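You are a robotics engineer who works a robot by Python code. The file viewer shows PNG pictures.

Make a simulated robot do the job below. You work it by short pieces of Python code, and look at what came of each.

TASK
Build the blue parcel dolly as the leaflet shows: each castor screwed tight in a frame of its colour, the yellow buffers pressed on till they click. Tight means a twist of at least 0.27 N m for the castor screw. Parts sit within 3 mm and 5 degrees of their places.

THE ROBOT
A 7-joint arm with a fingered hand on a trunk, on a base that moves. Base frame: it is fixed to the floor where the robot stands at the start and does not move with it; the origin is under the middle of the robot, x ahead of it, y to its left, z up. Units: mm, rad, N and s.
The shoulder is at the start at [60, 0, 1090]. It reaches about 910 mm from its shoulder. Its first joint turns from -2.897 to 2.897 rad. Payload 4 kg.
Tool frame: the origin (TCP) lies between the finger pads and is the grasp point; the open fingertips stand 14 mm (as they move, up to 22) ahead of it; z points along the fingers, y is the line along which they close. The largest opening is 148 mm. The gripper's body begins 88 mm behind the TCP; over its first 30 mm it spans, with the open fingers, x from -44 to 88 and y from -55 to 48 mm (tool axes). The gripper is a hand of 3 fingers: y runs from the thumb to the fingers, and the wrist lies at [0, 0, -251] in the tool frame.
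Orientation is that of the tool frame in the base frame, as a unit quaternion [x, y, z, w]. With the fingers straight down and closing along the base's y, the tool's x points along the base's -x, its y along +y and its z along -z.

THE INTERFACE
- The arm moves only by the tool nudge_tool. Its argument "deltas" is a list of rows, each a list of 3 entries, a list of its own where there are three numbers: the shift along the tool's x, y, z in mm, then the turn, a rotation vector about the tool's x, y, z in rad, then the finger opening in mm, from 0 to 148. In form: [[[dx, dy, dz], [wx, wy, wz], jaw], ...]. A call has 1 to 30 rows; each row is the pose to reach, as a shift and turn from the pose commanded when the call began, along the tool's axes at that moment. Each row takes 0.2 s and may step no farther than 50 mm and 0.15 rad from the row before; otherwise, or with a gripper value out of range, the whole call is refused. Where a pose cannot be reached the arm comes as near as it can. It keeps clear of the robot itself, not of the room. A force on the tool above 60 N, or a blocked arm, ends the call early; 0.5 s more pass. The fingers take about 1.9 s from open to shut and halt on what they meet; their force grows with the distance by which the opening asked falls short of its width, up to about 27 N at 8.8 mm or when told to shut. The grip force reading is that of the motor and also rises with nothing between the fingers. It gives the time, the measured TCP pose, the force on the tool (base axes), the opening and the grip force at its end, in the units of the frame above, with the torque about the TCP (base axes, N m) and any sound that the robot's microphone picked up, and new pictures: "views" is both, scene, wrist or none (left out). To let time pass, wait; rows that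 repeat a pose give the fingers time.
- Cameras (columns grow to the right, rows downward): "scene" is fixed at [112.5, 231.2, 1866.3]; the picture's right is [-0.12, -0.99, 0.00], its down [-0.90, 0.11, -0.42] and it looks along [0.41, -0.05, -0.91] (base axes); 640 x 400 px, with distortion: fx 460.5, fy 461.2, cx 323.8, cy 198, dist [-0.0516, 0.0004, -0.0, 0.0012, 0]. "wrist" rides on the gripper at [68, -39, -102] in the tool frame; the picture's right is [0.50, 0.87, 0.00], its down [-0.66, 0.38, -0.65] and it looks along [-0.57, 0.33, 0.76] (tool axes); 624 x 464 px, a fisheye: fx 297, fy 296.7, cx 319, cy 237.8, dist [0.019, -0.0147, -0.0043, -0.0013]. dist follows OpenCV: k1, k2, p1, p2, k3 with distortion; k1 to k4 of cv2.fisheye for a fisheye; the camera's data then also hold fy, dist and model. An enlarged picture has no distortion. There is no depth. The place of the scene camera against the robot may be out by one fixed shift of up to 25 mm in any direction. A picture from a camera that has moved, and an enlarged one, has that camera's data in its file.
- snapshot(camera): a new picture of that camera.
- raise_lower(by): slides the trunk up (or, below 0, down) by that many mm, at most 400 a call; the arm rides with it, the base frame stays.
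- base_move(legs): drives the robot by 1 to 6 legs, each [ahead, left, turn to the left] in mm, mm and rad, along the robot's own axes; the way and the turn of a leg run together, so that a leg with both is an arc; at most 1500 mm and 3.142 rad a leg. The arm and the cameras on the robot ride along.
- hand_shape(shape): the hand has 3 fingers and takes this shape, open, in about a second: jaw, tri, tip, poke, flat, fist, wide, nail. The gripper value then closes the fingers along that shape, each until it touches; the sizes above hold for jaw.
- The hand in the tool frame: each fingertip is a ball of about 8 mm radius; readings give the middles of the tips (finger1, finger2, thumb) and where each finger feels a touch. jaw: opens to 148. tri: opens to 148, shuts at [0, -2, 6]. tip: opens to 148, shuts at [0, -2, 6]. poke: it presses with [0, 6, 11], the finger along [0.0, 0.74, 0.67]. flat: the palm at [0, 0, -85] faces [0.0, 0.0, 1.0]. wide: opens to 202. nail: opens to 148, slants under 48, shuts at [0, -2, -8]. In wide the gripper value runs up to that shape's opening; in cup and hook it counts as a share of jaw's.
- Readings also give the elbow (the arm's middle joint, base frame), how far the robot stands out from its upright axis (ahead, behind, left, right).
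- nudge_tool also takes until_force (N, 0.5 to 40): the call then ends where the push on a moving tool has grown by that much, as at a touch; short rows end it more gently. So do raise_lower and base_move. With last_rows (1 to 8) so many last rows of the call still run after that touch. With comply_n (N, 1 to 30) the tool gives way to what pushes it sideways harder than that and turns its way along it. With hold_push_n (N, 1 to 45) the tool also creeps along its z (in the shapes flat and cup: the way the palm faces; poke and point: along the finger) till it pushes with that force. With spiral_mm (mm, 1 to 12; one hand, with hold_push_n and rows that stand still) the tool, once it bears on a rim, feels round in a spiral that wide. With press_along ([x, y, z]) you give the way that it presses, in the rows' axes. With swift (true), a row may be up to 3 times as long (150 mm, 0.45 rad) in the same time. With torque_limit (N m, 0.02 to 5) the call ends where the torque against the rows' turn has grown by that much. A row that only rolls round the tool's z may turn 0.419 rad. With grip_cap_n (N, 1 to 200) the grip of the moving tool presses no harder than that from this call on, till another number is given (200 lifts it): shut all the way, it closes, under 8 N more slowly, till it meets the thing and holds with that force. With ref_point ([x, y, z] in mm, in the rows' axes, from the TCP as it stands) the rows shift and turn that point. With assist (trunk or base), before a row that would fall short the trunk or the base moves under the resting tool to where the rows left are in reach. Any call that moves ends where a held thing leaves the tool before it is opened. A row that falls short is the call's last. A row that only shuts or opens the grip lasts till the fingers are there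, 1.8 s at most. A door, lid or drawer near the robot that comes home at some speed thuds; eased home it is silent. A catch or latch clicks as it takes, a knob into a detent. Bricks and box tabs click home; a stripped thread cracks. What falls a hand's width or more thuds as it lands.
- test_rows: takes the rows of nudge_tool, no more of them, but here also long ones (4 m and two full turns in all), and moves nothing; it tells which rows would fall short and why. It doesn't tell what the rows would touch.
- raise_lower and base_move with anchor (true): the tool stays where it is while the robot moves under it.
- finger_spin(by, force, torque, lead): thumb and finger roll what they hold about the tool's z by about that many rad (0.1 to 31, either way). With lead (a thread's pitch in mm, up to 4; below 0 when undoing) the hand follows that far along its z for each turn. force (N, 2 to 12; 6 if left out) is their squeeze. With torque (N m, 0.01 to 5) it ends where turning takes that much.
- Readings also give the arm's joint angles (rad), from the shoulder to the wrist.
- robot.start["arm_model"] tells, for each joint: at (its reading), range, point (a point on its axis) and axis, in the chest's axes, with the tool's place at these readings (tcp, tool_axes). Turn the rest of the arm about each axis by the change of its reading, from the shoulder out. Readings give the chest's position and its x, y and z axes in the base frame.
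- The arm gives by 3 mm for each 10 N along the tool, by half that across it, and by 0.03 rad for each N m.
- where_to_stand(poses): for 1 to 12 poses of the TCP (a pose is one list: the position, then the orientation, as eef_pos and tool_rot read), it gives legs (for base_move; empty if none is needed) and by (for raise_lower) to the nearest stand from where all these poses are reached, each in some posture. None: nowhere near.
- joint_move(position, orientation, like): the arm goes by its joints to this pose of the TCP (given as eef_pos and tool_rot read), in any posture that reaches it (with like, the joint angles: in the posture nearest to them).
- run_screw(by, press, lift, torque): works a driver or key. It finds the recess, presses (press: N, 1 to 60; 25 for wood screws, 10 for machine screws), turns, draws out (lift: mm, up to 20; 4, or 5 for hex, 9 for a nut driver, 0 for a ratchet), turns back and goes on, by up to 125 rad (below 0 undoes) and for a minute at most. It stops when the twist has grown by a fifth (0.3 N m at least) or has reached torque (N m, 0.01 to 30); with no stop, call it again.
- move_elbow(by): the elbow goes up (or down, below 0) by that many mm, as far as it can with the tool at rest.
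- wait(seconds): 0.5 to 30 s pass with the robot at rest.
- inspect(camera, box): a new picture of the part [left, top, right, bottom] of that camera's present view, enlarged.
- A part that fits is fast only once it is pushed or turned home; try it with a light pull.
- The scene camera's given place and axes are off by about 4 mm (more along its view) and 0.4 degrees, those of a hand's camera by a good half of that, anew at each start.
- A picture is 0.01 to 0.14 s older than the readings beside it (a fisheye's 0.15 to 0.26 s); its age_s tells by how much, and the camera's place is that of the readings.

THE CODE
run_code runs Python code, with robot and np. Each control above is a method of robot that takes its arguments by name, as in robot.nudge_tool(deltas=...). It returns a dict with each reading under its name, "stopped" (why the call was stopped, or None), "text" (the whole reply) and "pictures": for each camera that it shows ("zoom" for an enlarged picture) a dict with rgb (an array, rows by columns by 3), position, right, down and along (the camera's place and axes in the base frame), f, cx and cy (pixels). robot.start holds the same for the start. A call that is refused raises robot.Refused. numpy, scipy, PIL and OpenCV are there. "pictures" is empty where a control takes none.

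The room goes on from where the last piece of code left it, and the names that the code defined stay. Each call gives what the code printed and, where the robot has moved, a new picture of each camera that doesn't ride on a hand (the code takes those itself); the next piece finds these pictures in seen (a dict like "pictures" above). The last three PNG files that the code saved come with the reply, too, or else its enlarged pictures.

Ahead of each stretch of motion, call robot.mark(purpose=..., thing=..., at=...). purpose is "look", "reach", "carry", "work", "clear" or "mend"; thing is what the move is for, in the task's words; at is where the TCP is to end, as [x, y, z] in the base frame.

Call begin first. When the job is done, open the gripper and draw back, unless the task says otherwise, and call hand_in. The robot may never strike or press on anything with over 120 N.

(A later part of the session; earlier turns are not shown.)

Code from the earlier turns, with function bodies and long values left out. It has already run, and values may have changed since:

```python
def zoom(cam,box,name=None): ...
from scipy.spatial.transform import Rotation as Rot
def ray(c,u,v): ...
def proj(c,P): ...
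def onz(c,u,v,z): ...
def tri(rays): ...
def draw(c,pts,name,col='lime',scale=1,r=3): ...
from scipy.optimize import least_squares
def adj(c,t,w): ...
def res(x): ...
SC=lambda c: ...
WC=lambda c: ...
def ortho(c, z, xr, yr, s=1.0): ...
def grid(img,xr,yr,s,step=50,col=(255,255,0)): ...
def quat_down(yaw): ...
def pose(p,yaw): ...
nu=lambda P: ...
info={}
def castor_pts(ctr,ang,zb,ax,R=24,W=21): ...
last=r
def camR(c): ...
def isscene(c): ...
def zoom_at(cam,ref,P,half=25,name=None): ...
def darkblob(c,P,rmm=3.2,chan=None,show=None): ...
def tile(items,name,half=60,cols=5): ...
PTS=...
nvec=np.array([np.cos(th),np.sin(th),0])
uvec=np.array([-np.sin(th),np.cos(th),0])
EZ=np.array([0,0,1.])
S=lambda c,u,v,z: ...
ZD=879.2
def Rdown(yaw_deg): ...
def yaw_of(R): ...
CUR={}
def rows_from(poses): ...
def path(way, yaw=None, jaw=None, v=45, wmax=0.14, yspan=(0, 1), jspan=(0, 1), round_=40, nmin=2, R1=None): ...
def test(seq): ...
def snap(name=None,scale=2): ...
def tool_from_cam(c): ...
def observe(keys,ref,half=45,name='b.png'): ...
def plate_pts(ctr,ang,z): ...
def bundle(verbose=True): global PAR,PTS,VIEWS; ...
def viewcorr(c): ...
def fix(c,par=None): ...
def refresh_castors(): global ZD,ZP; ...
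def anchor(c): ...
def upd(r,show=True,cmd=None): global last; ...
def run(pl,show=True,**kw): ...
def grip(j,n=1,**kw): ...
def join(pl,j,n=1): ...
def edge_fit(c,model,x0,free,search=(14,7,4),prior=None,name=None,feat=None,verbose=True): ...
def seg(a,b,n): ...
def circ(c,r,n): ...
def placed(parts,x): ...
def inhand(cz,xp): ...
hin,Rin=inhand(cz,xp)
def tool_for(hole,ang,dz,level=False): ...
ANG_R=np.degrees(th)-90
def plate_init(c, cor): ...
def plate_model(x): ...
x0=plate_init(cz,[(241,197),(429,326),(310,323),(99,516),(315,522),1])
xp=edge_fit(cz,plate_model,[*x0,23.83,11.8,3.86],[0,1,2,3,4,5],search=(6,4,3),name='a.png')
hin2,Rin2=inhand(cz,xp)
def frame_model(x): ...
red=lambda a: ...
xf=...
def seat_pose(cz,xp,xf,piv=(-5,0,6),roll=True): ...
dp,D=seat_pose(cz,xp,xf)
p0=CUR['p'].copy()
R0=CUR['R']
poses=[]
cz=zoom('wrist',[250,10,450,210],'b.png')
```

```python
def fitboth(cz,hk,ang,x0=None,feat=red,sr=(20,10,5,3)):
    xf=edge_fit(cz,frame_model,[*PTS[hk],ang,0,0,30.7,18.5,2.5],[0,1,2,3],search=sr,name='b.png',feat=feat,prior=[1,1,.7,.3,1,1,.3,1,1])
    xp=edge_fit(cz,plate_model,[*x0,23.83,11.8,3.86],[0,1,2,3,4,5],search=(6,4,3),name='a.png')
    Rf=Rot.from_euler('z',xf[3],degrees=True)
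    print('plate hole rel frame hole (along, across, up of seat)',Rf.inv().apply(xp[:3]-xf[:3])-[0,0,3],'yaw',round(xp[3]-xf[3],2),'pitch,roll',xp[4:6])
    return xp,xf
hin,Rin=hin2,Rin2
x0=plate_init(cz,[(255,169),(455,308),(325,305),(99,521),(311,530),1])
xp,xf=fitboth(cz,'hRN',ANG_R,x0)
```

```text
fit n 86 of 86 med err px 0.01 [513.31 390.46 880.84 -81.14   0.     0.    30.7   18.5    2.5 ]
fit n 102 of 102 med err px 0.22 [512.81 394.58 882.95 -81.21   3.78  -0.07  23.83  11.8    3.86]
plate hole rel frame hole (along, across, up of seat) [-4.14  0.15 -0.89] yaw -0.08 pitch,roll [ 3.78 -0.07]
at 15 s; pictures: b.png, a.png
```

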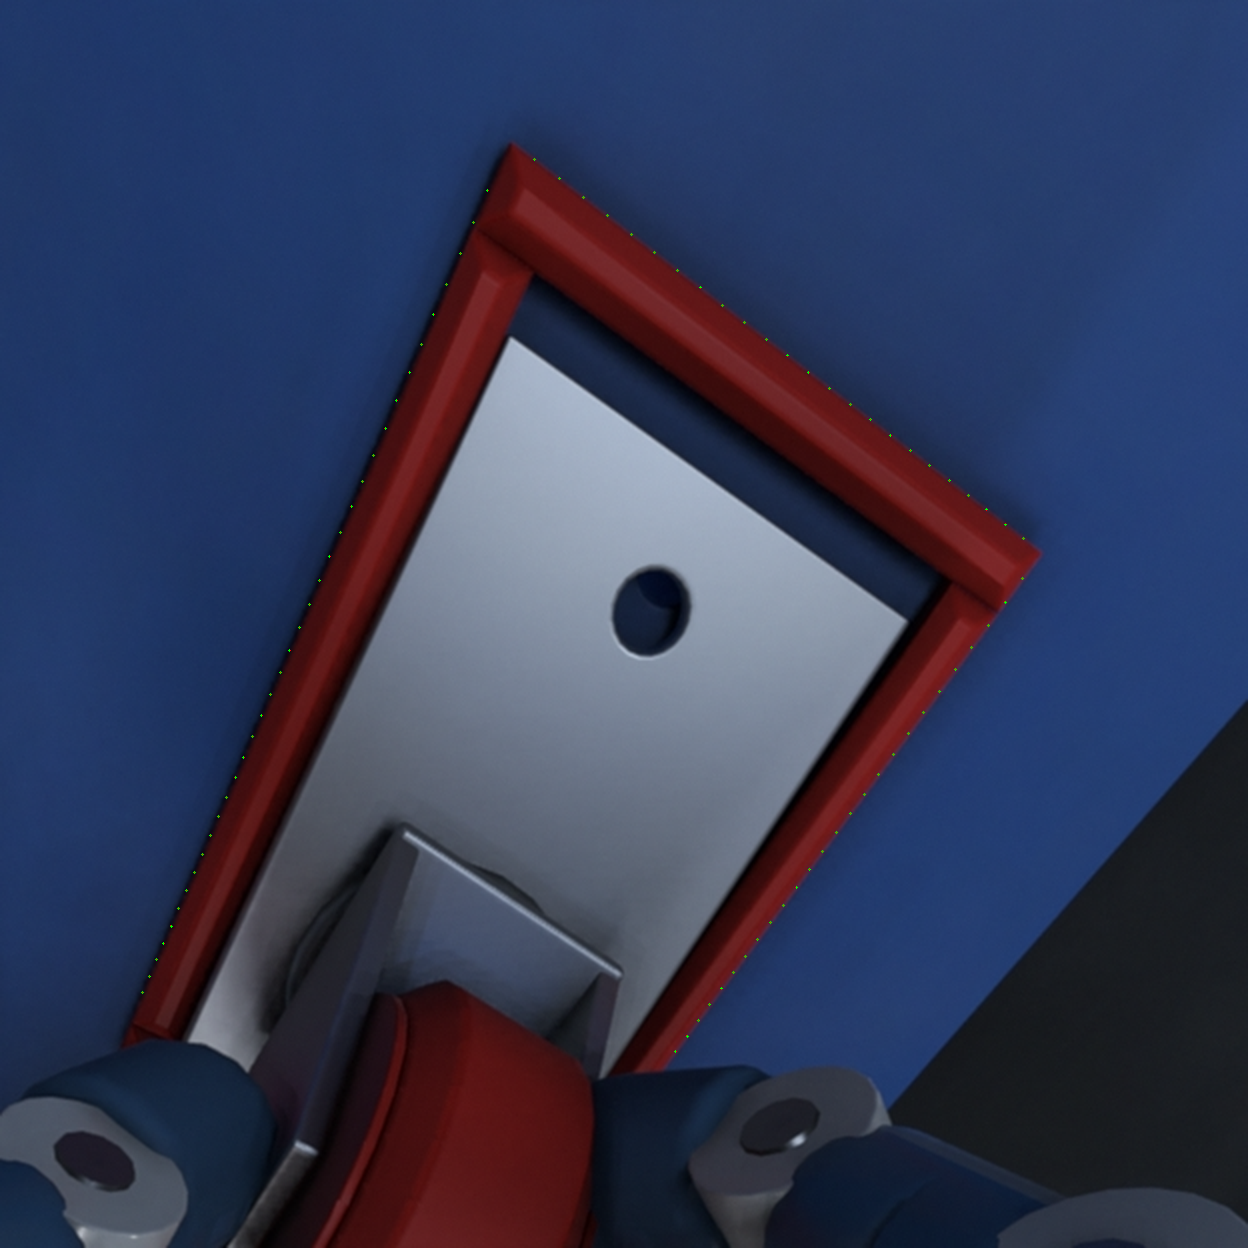

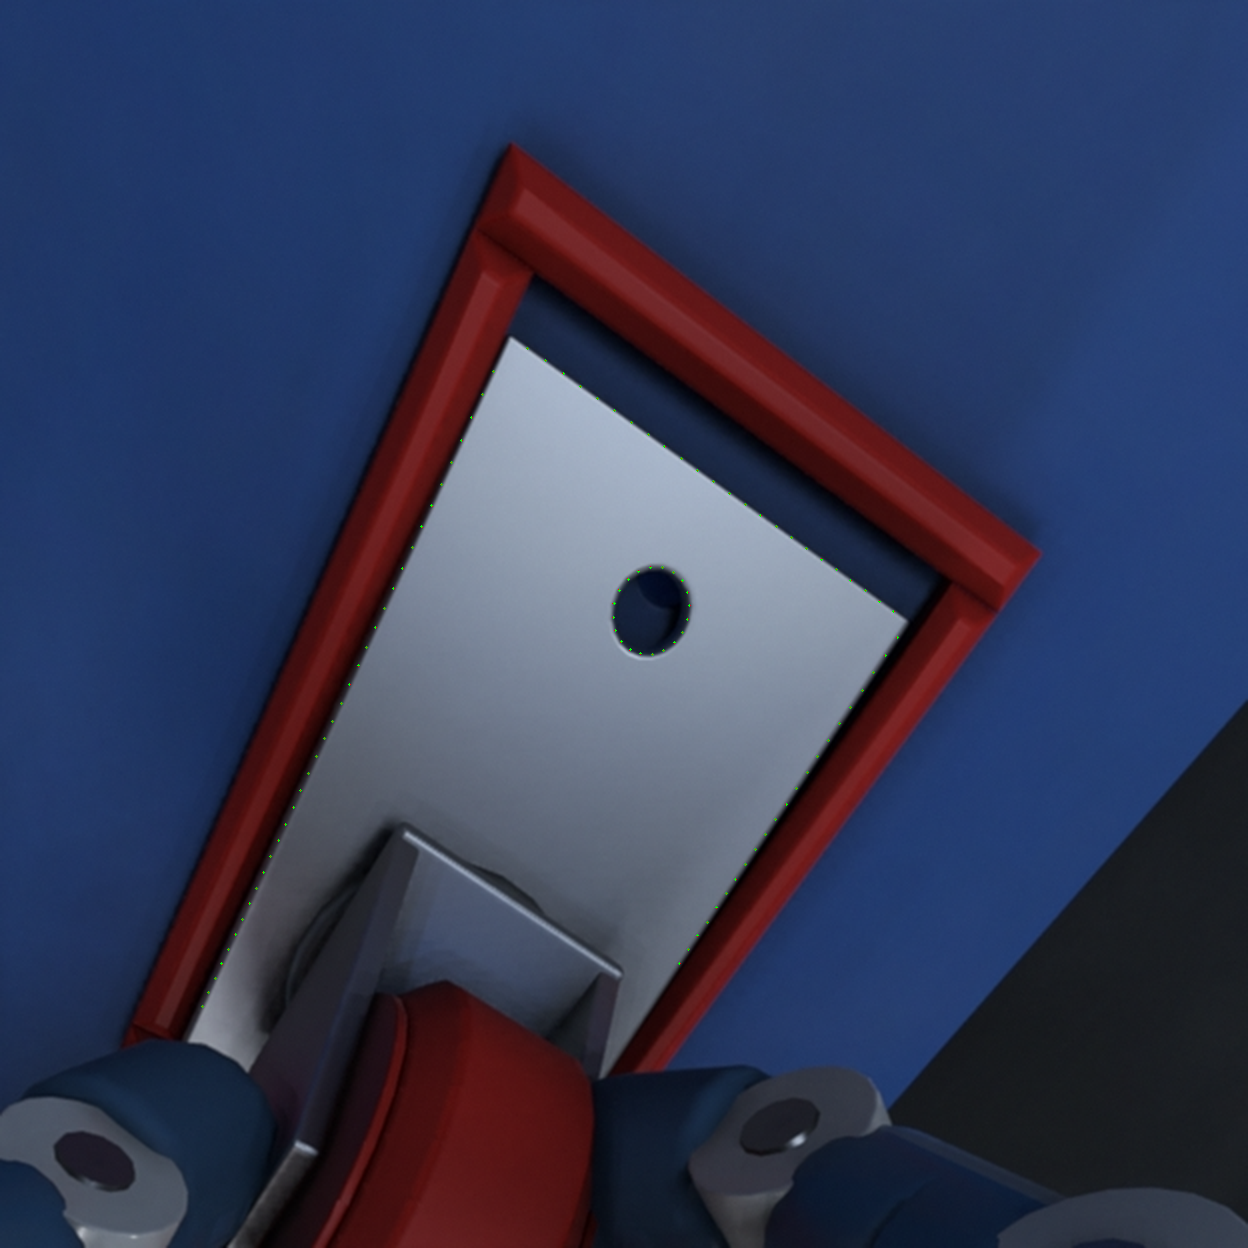

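```python
ex=-uvec; p0=CUR['p'].copy(); R0=CUR['R']
poses=[(p0+ex*a-EZ*b,R0,0) for a,b in [(2,0),(4,0.5),(3.8,2),(3.2,3.5),(2.6,5),(2.3,6.5),(2.3,8)]]
r=run((poses,CUR['yaw'],0),until_force=7)
cz=zoom('wrist',[250,10,450,210])
p,R=tool_from_cam(cz)
xp,xf=fitboth(cz,'hRN',ANG_R,[*(xf[:3]+EZ*2),ANG_R,0,0])
```

```text
clock: 17.0
eef_pos: [499.8, 446.6, 927.1]
wrist_force: [-2.4, -0.1, 0.7]
wrist_torque: [-0.13, 0.06, -0.01]
opening: 31.7
grasp_force: 15.9
fingertips: [[15.9, 10.1, 4.3], [-13.7, 8.2, 5.0], [-0.3, -26.3, 5.7]]
touch: [[16.6, 6.4, 6.1], [-12.9, 4.3, 5.2], [-0.5, -22.2, 5.9]]
joint angles: [-0.105, 0.421, 0.216, 1.958, -0.126, 0.803, -2.883]
stopped in row 7: the force on the tool changed by as much as was asked; the commanded pose now lies on the row's line, as far along as the tool got
yaw meas 97.54 tilt [-1.5  -0.67] meas-cmd [-0.05 -1.03  4.5 ] stopped stopped in row 7: the force on the tool changed by as much as was asked; the commanded pose now lies on the row's line, as far along as the tool got
fit n 84 of 86 med err px 0.02 [512.78 388.73 863.68 -81.18   0.     0.    30.7   18.5    2.5 ]
fit n 102 of 102 med err px 0.09 [513.7  389.26 881.98 -81.26   0.44   0.75  23.83  11.8    3.86]
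plate hole rel frame hole (along, across, up of seat) [-0.38  0.99 15.31] yaw -0.08 pitch,roll [0.44 0.75]
at 17 s; pictures: scene, b.png, a.png
```

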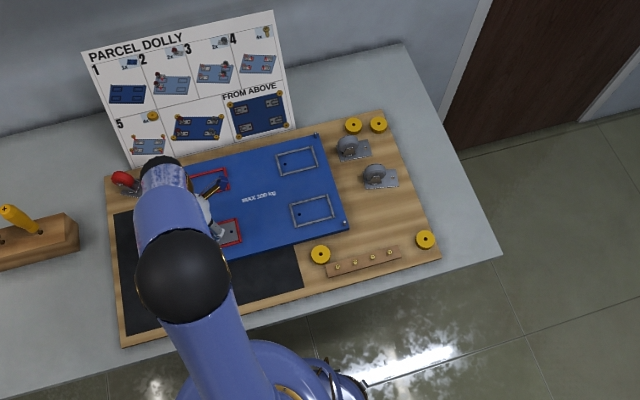

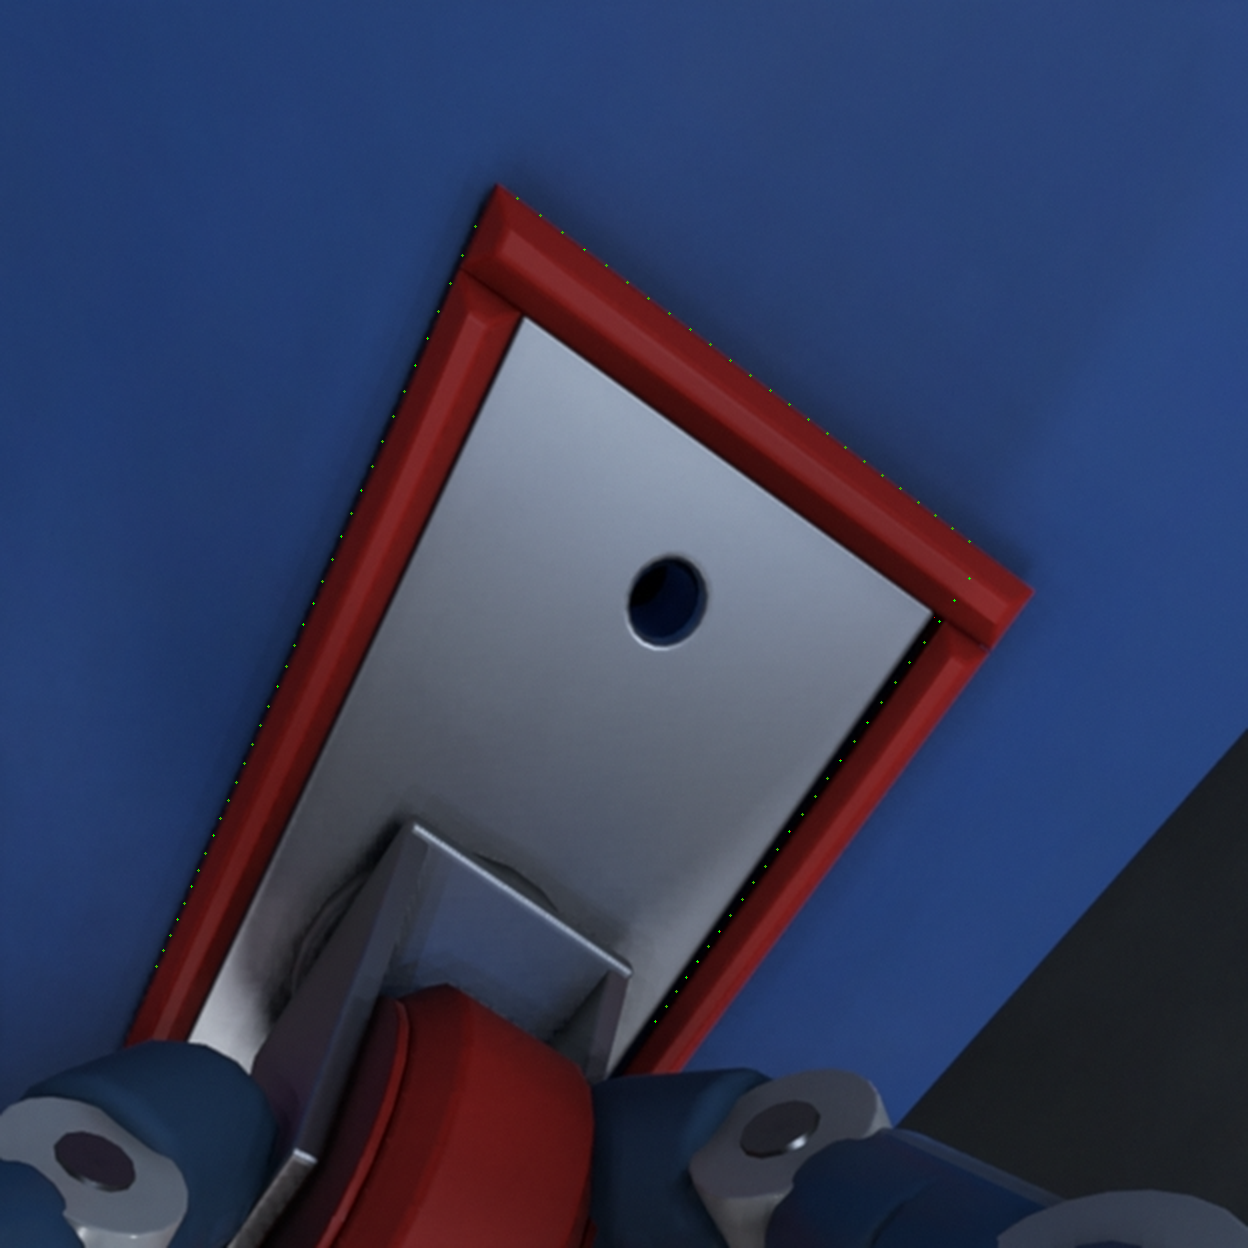

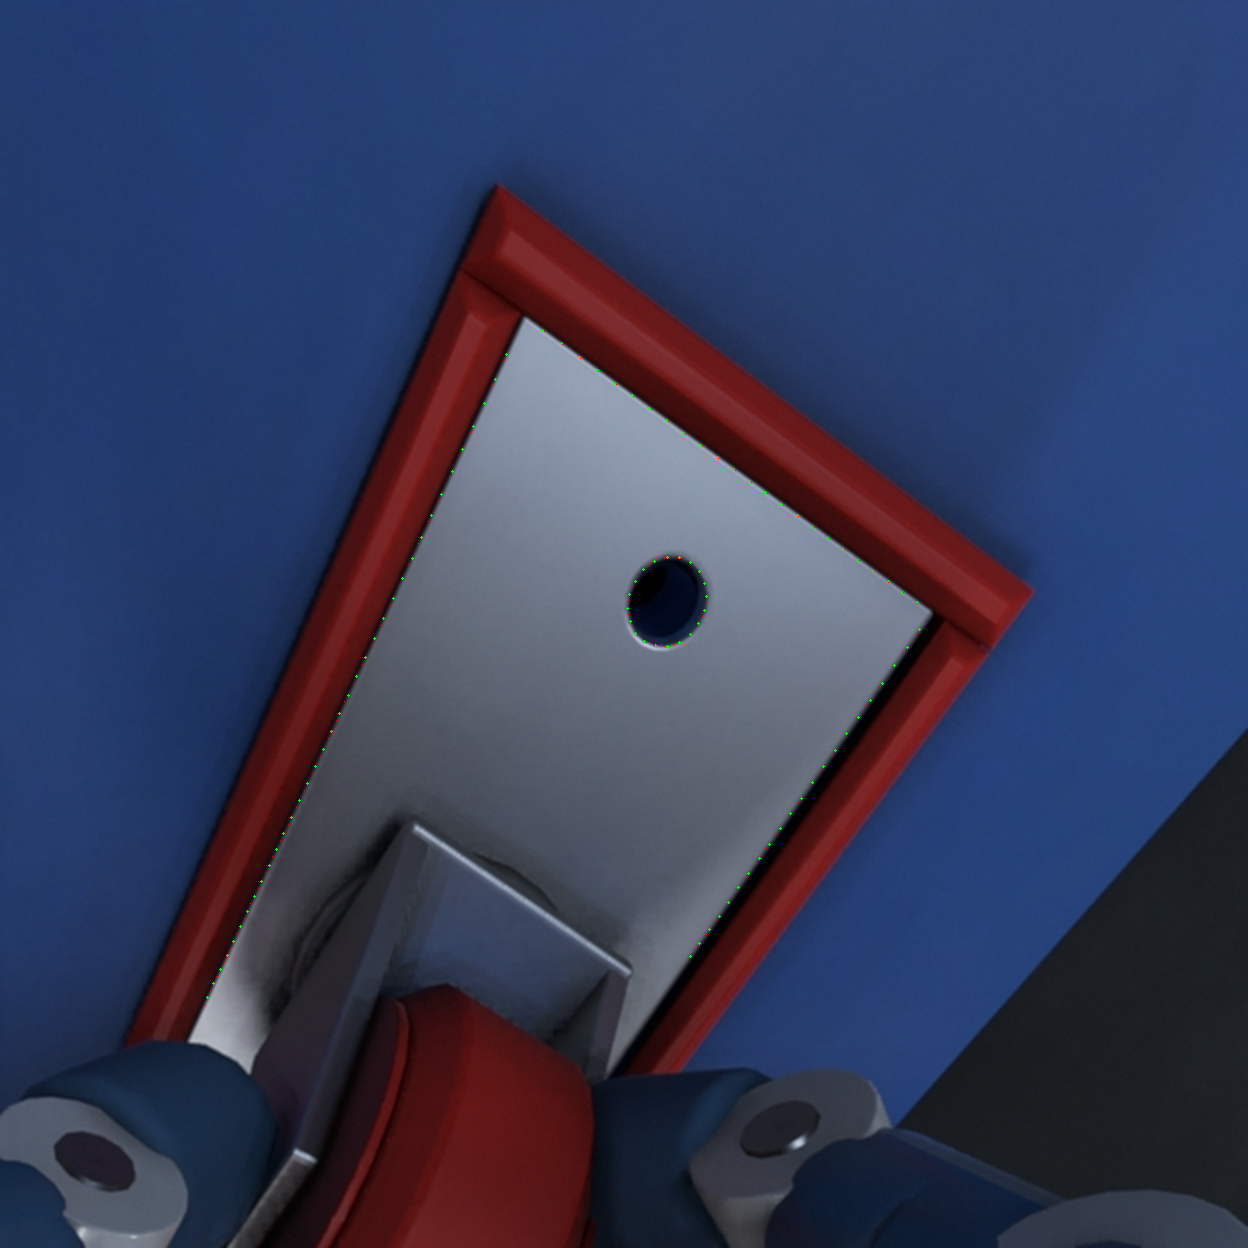

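```python
def grasp_pose(k,flip=False,fwd=2.5):
    d=info[k]; yaw=d['ang']+(0 if flip else 180)
    R=Rdown(yaw); return d['axle']+3.4*R.as_matrix()[:,1]+fwd*d['ex']+EZ*5.5,yaw
robot.mark(purpose='clear',thing='red castor',at=[float(a) for a in CUR['p']+EZ*45])
r=grip(54,show=False); print(r['opening'],r['wrist_force'])
g,yw=grasp_pose('R2'); print(g,yw)
robot.mark(purpose='reach',thing='second red castor',at=[float(a) for a in g])
pl=path([np.r_[CUR['p'][:2],985],np.r_[g[:2],985],g+EZ*48],yaw=yw,jaw=56,yspan=(0.2,0.95),round_=35)
print(robot.test_rows(deltas=rows_from(pl[0]))['text'])
r=run(pl)
w5=snap('c.png')
cz=zoom('wrist',[250,10,450,210])
xp=edge_fit(cz,plate_model,[*PTS['pR2'],info['R2']['ang'],0,0,23.83,11.8,3.86],[0,1,3],search=(20,10,5,3),name='a.png')
print(xp[:3]-PTS['pR2'])
```

```text
55.3 [1.3, 0.4, 0.1]
[667.78 638.27 903.26] 70.52658284831824
every row is in reach
fingertips at the last pose, as now bent (base frame): [[642.0, 615.0, 946.0], [662.0, 674.0, 948.0], [701.0, 627.0, 947.0]]
clock: 20.9
eef_pos: [666.3, 637.5, 951.8]
wrist_force: [-0.1, -0.9, -1.1]
wrist_torque: [0.03, -0.02, -0.02]
opening: 54.9
grasp_force: 0.1
fingertips: [[31.3, 17.8, 5.5], [-31.0, 17.8, 5.8], [-0.4, -36.1, 5.5]]
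joint angles: [-0.442, 1.077, 0.164, 0.66, -0.138, 1.405, -2.26]
yaw meas 70.46 tilt [0.14 0.8 ] meas-cmd [-1.48 -0.77  0.54] stopped None
fit n 102 of 102 med err px 0.26 [ 651.27  582.83  862.76 -109.41    0.      0.     23.83   11.8     3.86]
[-0.71 -0.58  0.  ]
at 21 s; pictures: scene, c.png, a.png
```

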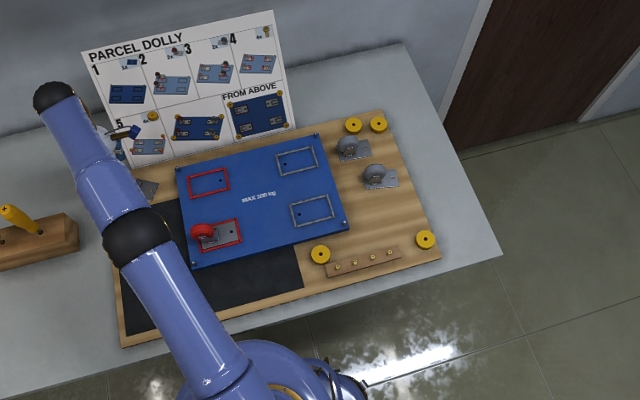

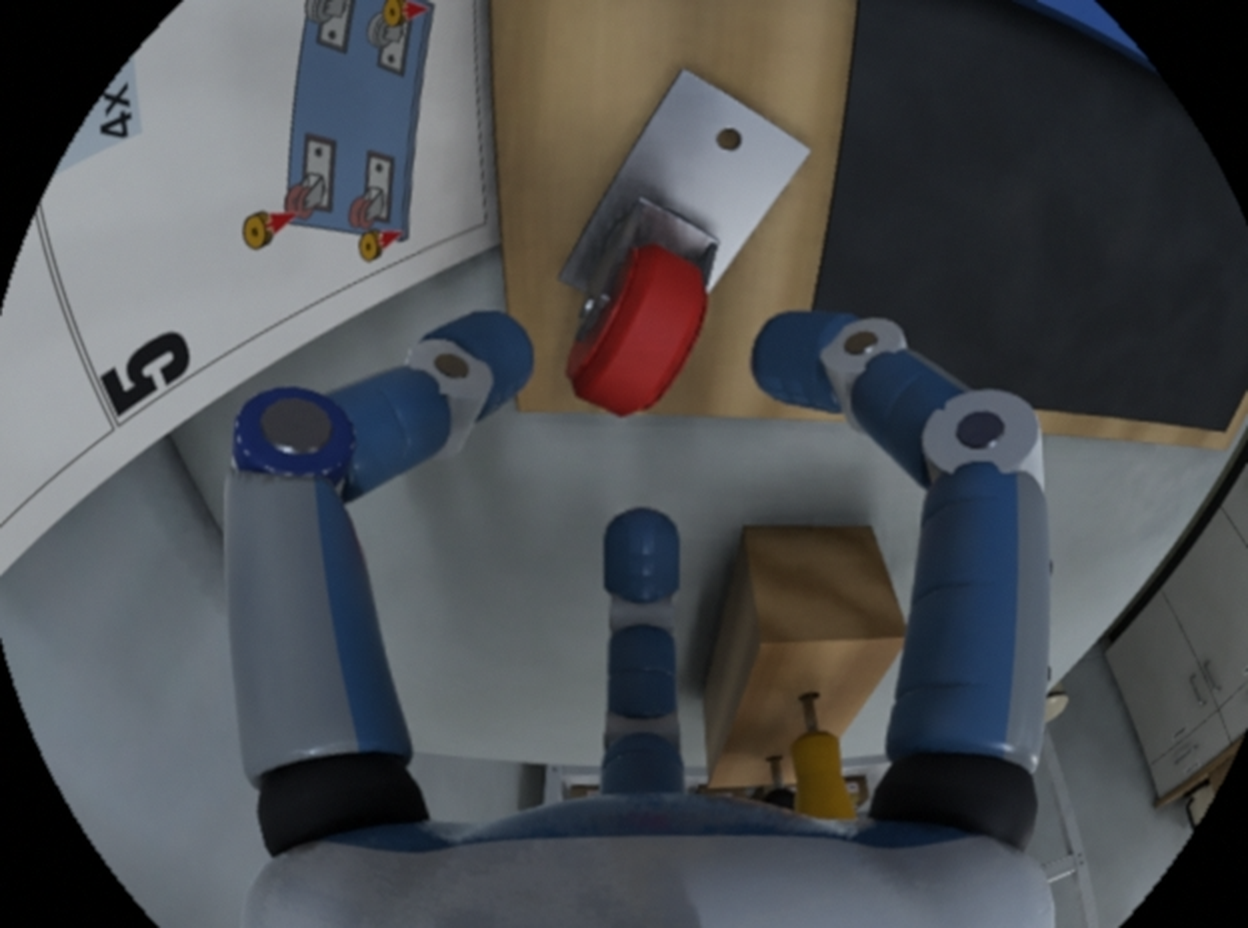

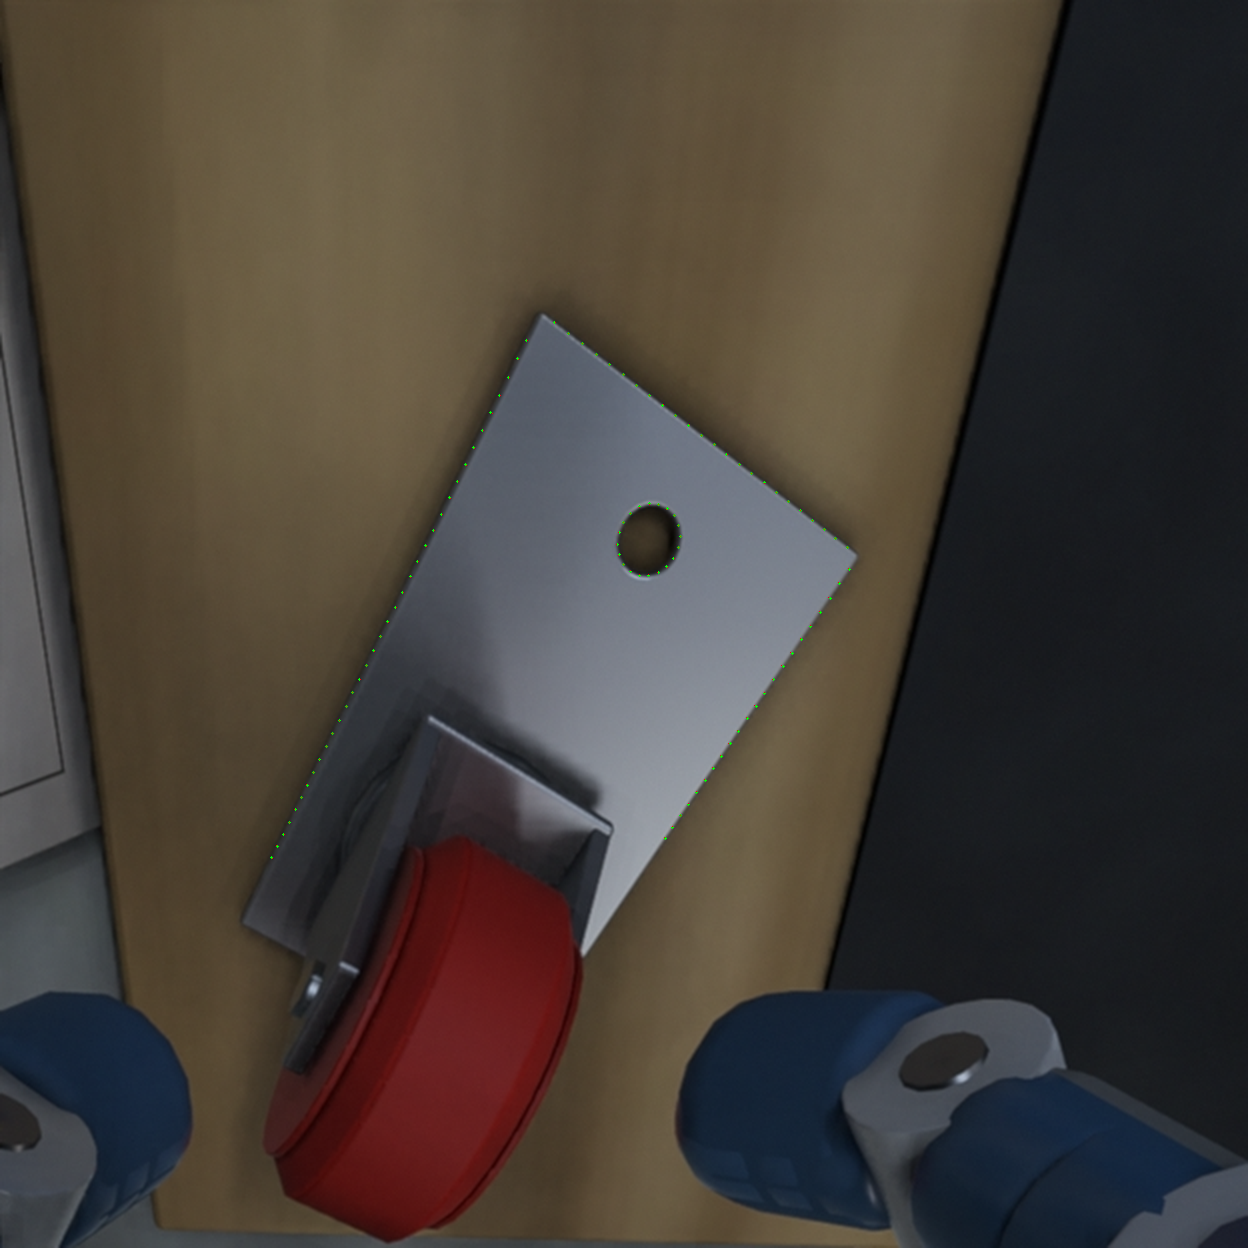

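```python
def reanchor(cz,off=np.zeros(3)):
    p,R=tool_from_cam(cz); CUR['p']=p-off
    Rm=Rot.from_quat(last['tool_rot']); CUR['R']=Rot.from_rotvec(0.5*(R*Rm.inv()).as_rotvec())*Rm
    y=yaw_of(CUR['R']); CUR['yaw']=y+360*round((CUR['yaw']-y)/360)
reanchor(cz,xp[:3]-PTS['pR2'])
r=run(join(path([np.r_[g[:2],930],g],yaw=yw,v=22),0),grip_cap_n=27)
cz=zoom('wrist',[250,10,450,210])
xp=edge_fit(cz,plate_model,[*PTS['pR2'],info['R2']['ang'],0,0,23.83,11.8,3.86],[0,1,3],search=(25,12,5,3))
xp=edge_fit(cz,plate_model,xp,[0,1,2,3,4,5],search=(5,3),name='a.png')
hin,Rin=inhand(cz,xp); print(hin,(Rin*Rot.from_euler('x',180,degrees=True)).as_rotvec(degrees=True))
```

```text
clock: 23.6
eef_pos: [667.1, 638.3, 903.1]
wrist_force: [0.3, 0.5, 0.2]
wrist_torque: [-0.15, 0.05, 0.07]
opening: 33.2
grasp_force: 27.2
fingertips: [[16.8, 12.9, 4.0], [-14.0, 11.0, 2.6], [0.3, -23.0, 4.9]]
touch: [[16.8, 10.4, 8.5], [-12.2, 8.3, 3.4], [-0.4, -19.0, 4.6]]
joint angles: [-0.449, 1.134, 0.157, 0.695, -0.154, 1.325, -2.25]
yaw meas 70.37 tilt [-0.08 -0.48] meas-cmd [-0.68  0.03 -0.16] stopped None
fit n 102 of 102 med err px 0.26 [ 650.11  585.23  862.76 -112.96    0.      0.     23.83   11.8     3.86]
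fit n 102 of 102 med err px 0.28 [ 649.72  585.38  861.09 -113.26    0.85    0.68   23.83   11.8     3.86]
[55.41  0.36 40.66] [ 0.61 -1.28  3.77]
at 24 s; pictures: scene, a.png
```

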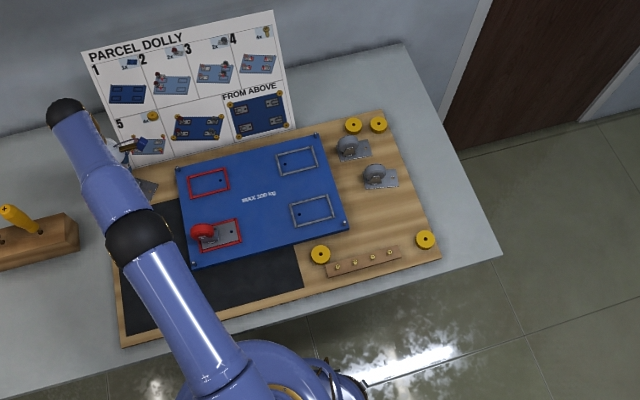

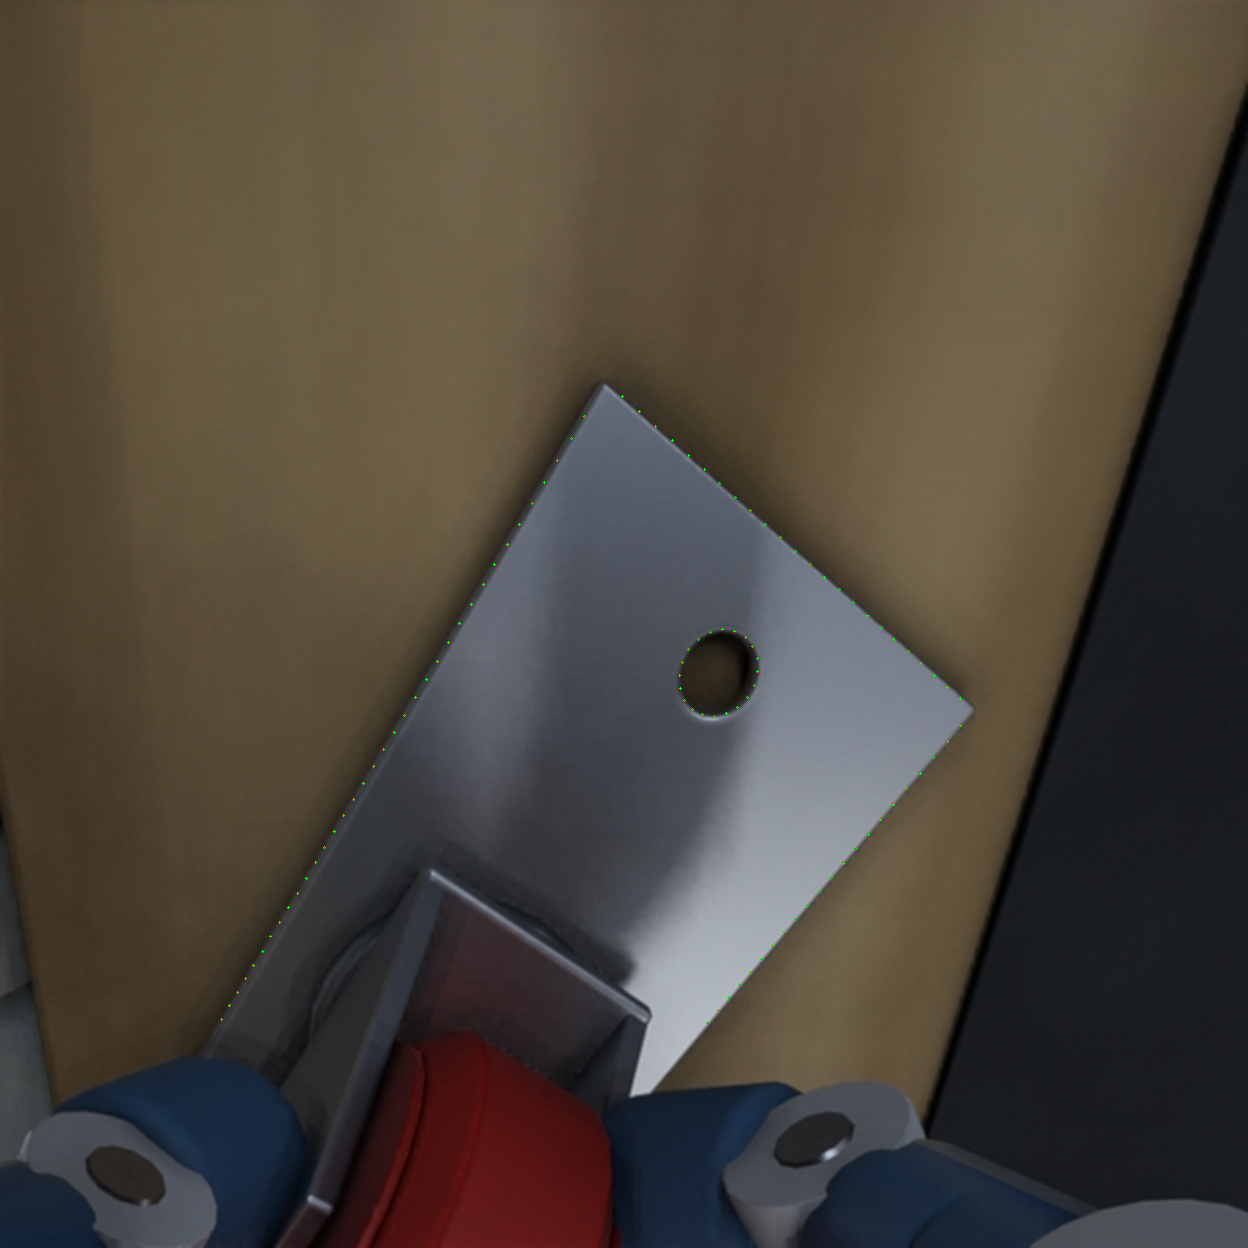

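```python
pt,Rt_=tool_for(PTS['hRF']+np.array([-1.4,0,0]),ANG_R,22,True); yw=yaw_of(Rt_); print(pt,yw)
robot.mark(purpose='carry',thing='second red castor',at=[float(a) for a in pt-EZ*22])
pl=path([np.r_[CUR['p'][:2],968],np.r_[pt[:2],968],pt],yaw=yw,yspan=(0.15,0.9),round_=35,v=32)
print(len(pl[0])); t=robot.test_rows(deltas=rows_from(pl[0]+[(pt-EZ*22,Rdown(yw+1),0)]))['text']; print(t)
if t.startswith('every'):
    r=run(pl)
    cz=zoom('wrist',[250,10,450,210],'b.png')
```

```text
[637.31 466.08 945.07] 102.62682840338601
10
every row is in reach
fingertips at the last pose, as now bent (base frame): [[628.0, 447.0, 921.0], [623.0, 477.0, 921.0], [659.0, 472.0, 919.0]]
clock: 26.1
eef_pos: [637.5, 466.2, 945.8]
wrist_force: [0.4, -0.1, -1.7]
wrist_torque: [0.0, 0.01, -0.03]
opening: 33.3
grasp_force: 26.6
fingertips: [[16.4, 10.7, 4.0], [-14.2, 9.7, 3.9], [-0.3, -24.7, 5.0]]
touch: [[15.4, 7.9, 5.4], [-11.2, 5.9, 6.0], [0.0, -20.6, 5.8]]
joint angles: [-0.07, 0.737, 0.291, 1.347, -0.222, 1.091, -2.971]
yaw meas 102.59 tilt [-0.07 -0.09] meas-cmd [0.19 0.12 0.73] stopped None
at 26 s; pictures: scene, b.png
```

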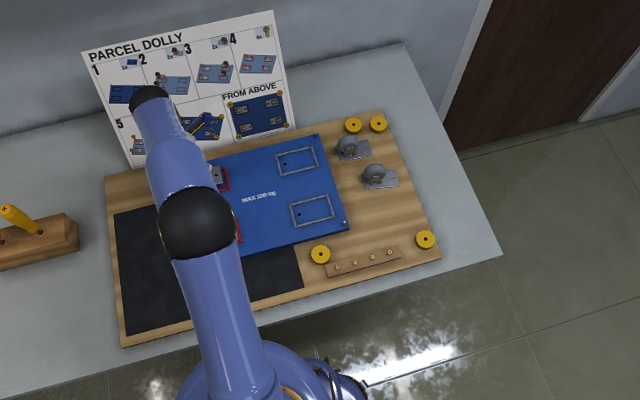

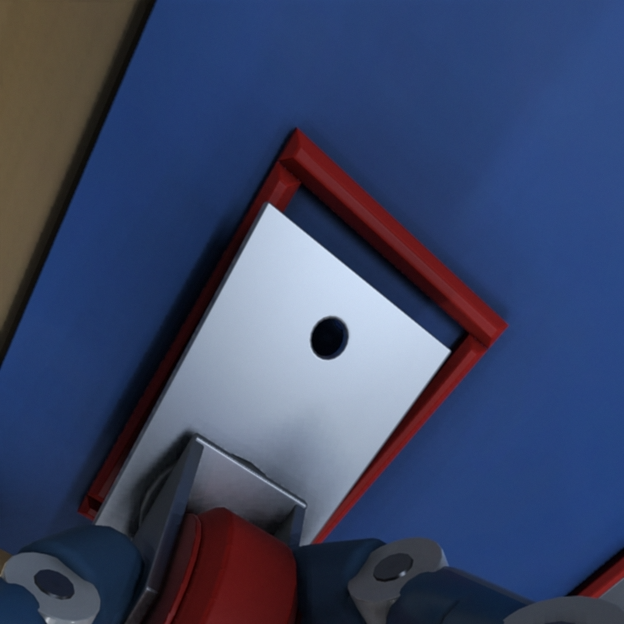

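```python
def frame_init(c,hk,ang,cor):
    # cor: pixels of the outer corners at the hole end (+y side, -y side)
    A=S(c,*cor[0],ZD+2.5); B=S(c,*cor[1],ZD+2.5); m=(A+B)/2
    ex=np.array([np.cos(np.radians(ang)),np.sin(np.radians(ang)),0]); h=m-18.5*ex; h[2]=ZD; return h
def fitboth(cz,hk,ang,x0,cor,feat=red):
    h=frame_init(cz,hk,ang,cor)
    xf=edge_fit(cz,frame_model,[*h,ang,0,0,30.7,18.5,2.5],[0,1,2,3],search=(5,3),name='b.png',feat=feat,prior=[1,1,.7,.3,1,1,.3,1,1])
    xp=edge_fit(cz,plate_model,[*x0,23.83,11.8,3.86],[0,1,2,3,4,5],search=(6,4,3),name='a.png')
    Rf=Rot.from_euler('z',xf[3],degrees=True)
    print('frame vs map',xf[:3]-PTS[hk])
    print('plate hole rel frame hole (along, across, up of seat)',Rf.inv().apply(xp[:3]-xf[:3])-[0,0,3],'yaw',round(xp[3]-xf[3],2),'pitch,roll',xp[4:6])
    return xp,xf
x0=plate_init(cz,[(268,203),(451,352),(329,338),(97,520),(312,541),1])
xp,xf=fitboth(cz,'hRF',ANG_R,x0,[(296,128),(508,326)])
print(seat_pose(cz,xp,xf)[0],seat_pose(cz,xp,xf)[1].as_rotvec(degrees=True))
```

```text
fit n 86 of 86 med err px 0.06 [647.05 411.86 880.63 -81.25   0.     0.    30.7   18.5    2.5 ]
fit n 102 of 102 med err px 0.02 [651.48 417.23 898.43 -79.74   7.22   0.7   23.83  11.8    3.86]
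frame vs map [-3.42 -0.07  1.24]
plate hole rel frame hole (along, across, up of seat) [-4.64  5.2  14.8 ] yaw 1.52 pitch,roll [7.22 0.7 ]
[ -3.35  -0.26 -22.16] [-0.11  0.69 -1.52]
at 26 s; pictures: b.png, a.png
```

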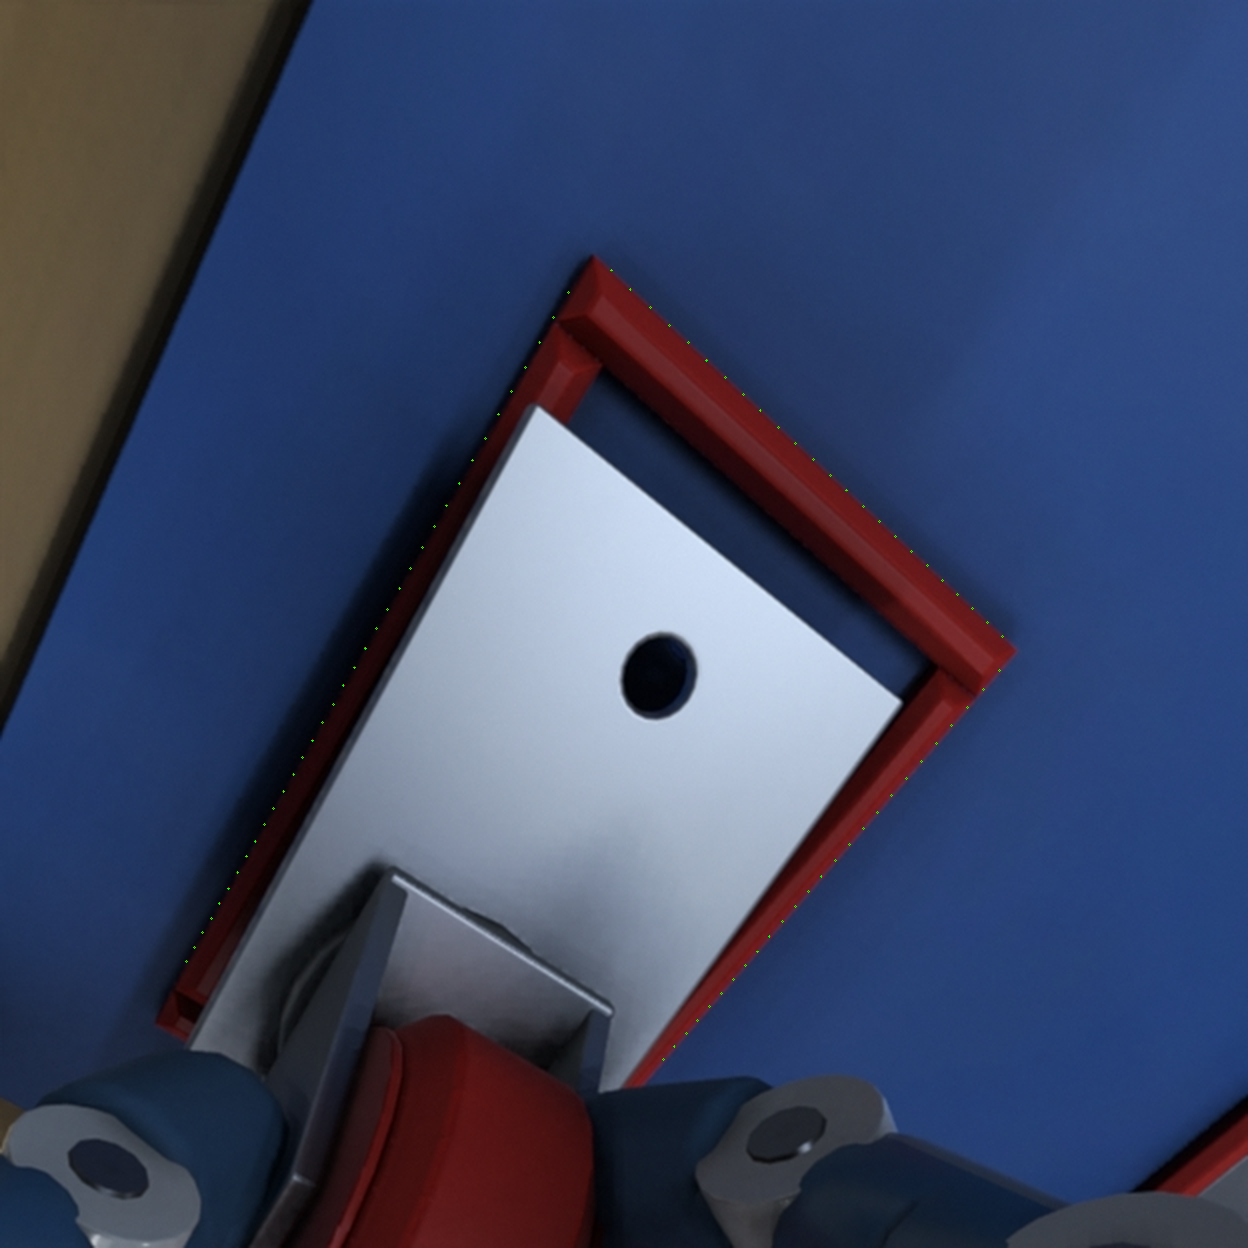

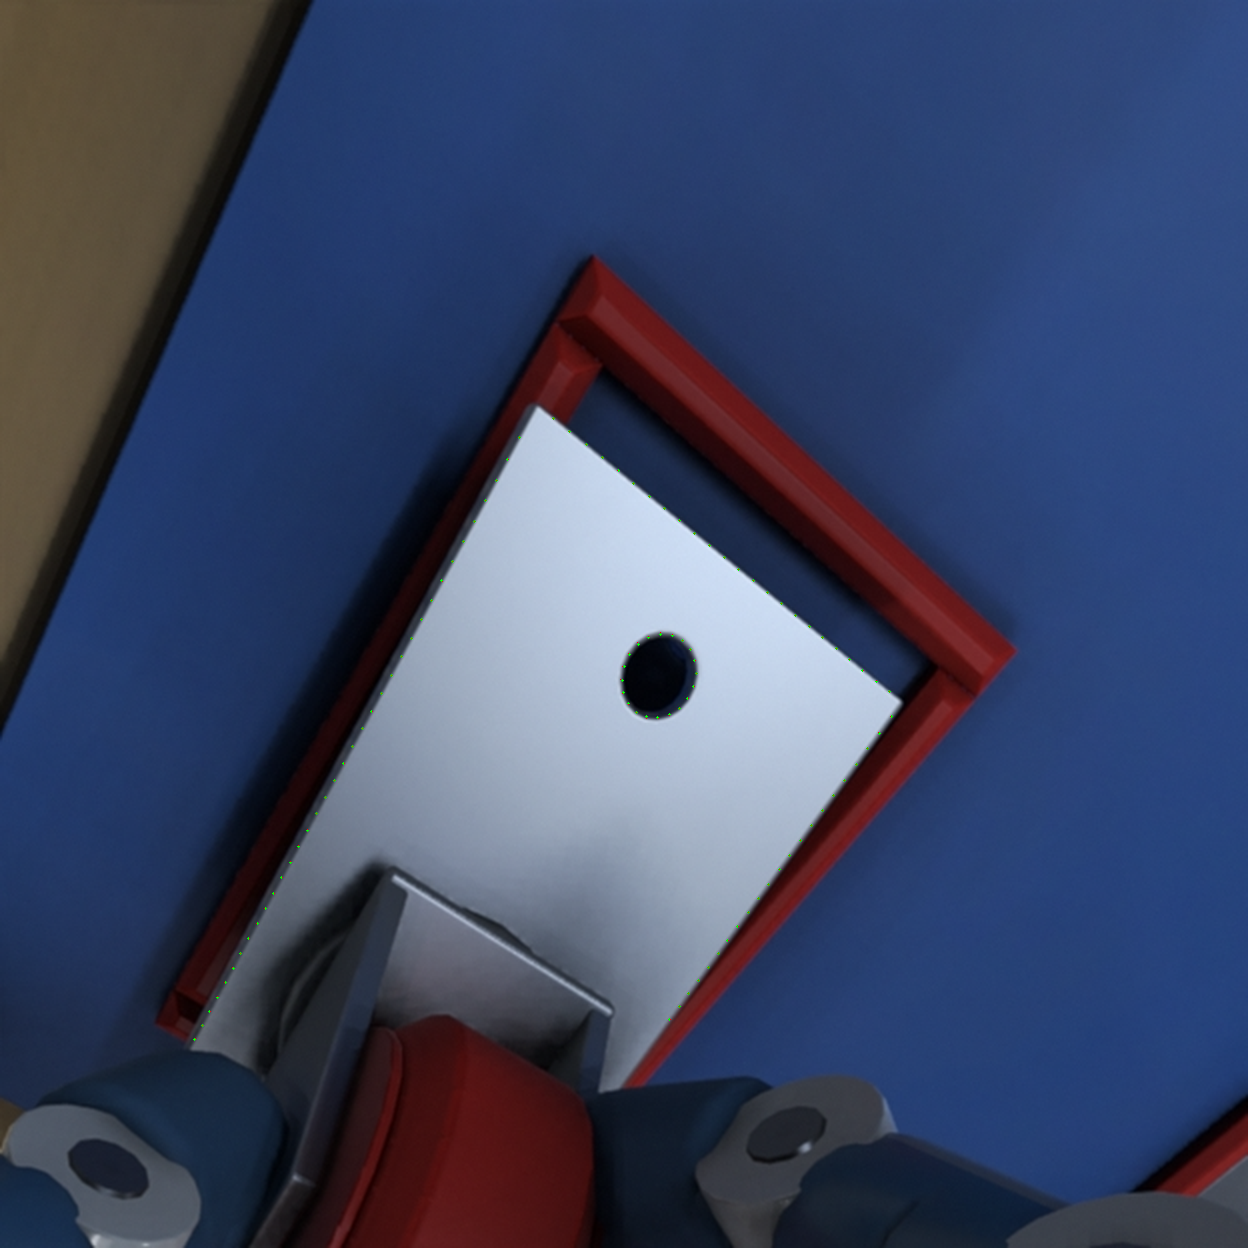

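```python
def seat(cz,xp,xf,extra=0.7,force=7):
    dp,D=seat_pose(cz,xp,xf); ex=np.array([np.cos(np.radians(xf[3])),np.sin(np.radians(xf[3])),0])
    p0=CUR['p'].copy(); R0=CUR['R']; H=-dp[2]; pit=np.radians(max(xp[4],0)); poses=[]
    rem=[H-(H-11)*0.35,H-(H-11)*0.7,11,8,5.5,3.5,1.5,0,-2,-4,-6]
    for i,q in enumerate(rem):
        s=min(1,(i+1)/2); b=extra+min(0.5*max(q,0),36*np.sin(pit)*0.65)
        poses.append((p0+np.r_[dp[:2],0]*s+ex*b*s+EZ*(q-H),Rot.from_rotvec(D.as_rotvec()*s)*R0,0))
    r=run((poses,CUR['yaw']+D.as_rotvec(degrees=True)[2],0),until_force=force)
    CUR['R']=poses[-1][1]
    return r
FOBS=[('hRF',cz,*proj(fix(cz),xf[:3])[0])]
r=seat(cz,xp,xf)
cz=zoom('wrist',[250,10,450,210],'b.png')
```

```text
clock: 28.6
eef_pos: [632.9, 466.4, 926.6]
wrist_force: [0.6, -0.2, -0.1]
wrist_torque: [-0.11, 0.0, 0.02]
opening: 33.7
grasp_force: 27.1
fingertips: [[16.1, 9.8, 2.5], [-16.5, 7.9, 3.8], [0.0, -26.2, 4.8]]
touch: [[14.9, 6.4, 5.6], [-13.6, 4.0, 4.8], [-0.2, -21.6, 5.9]]
joint angles: [-0.054, 0.763, 0.314, 1.375, -0.257, 1.056, -2.923]
stopped in row 10: the force on the tool changed by as much as was asked; the commanded pose now lies on the row's line, as far along as the tool got
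yaw meas 101.12 tilt [-0.76 -0.56] meas-cmd [-1.17  1.27  9.69] stopped stopped in row 10: the force on the tool changed by as much as was asked; the commanded pose now lies on the row's line, as far along as the tool got
at 29 s; pictures: scene, b.png
```

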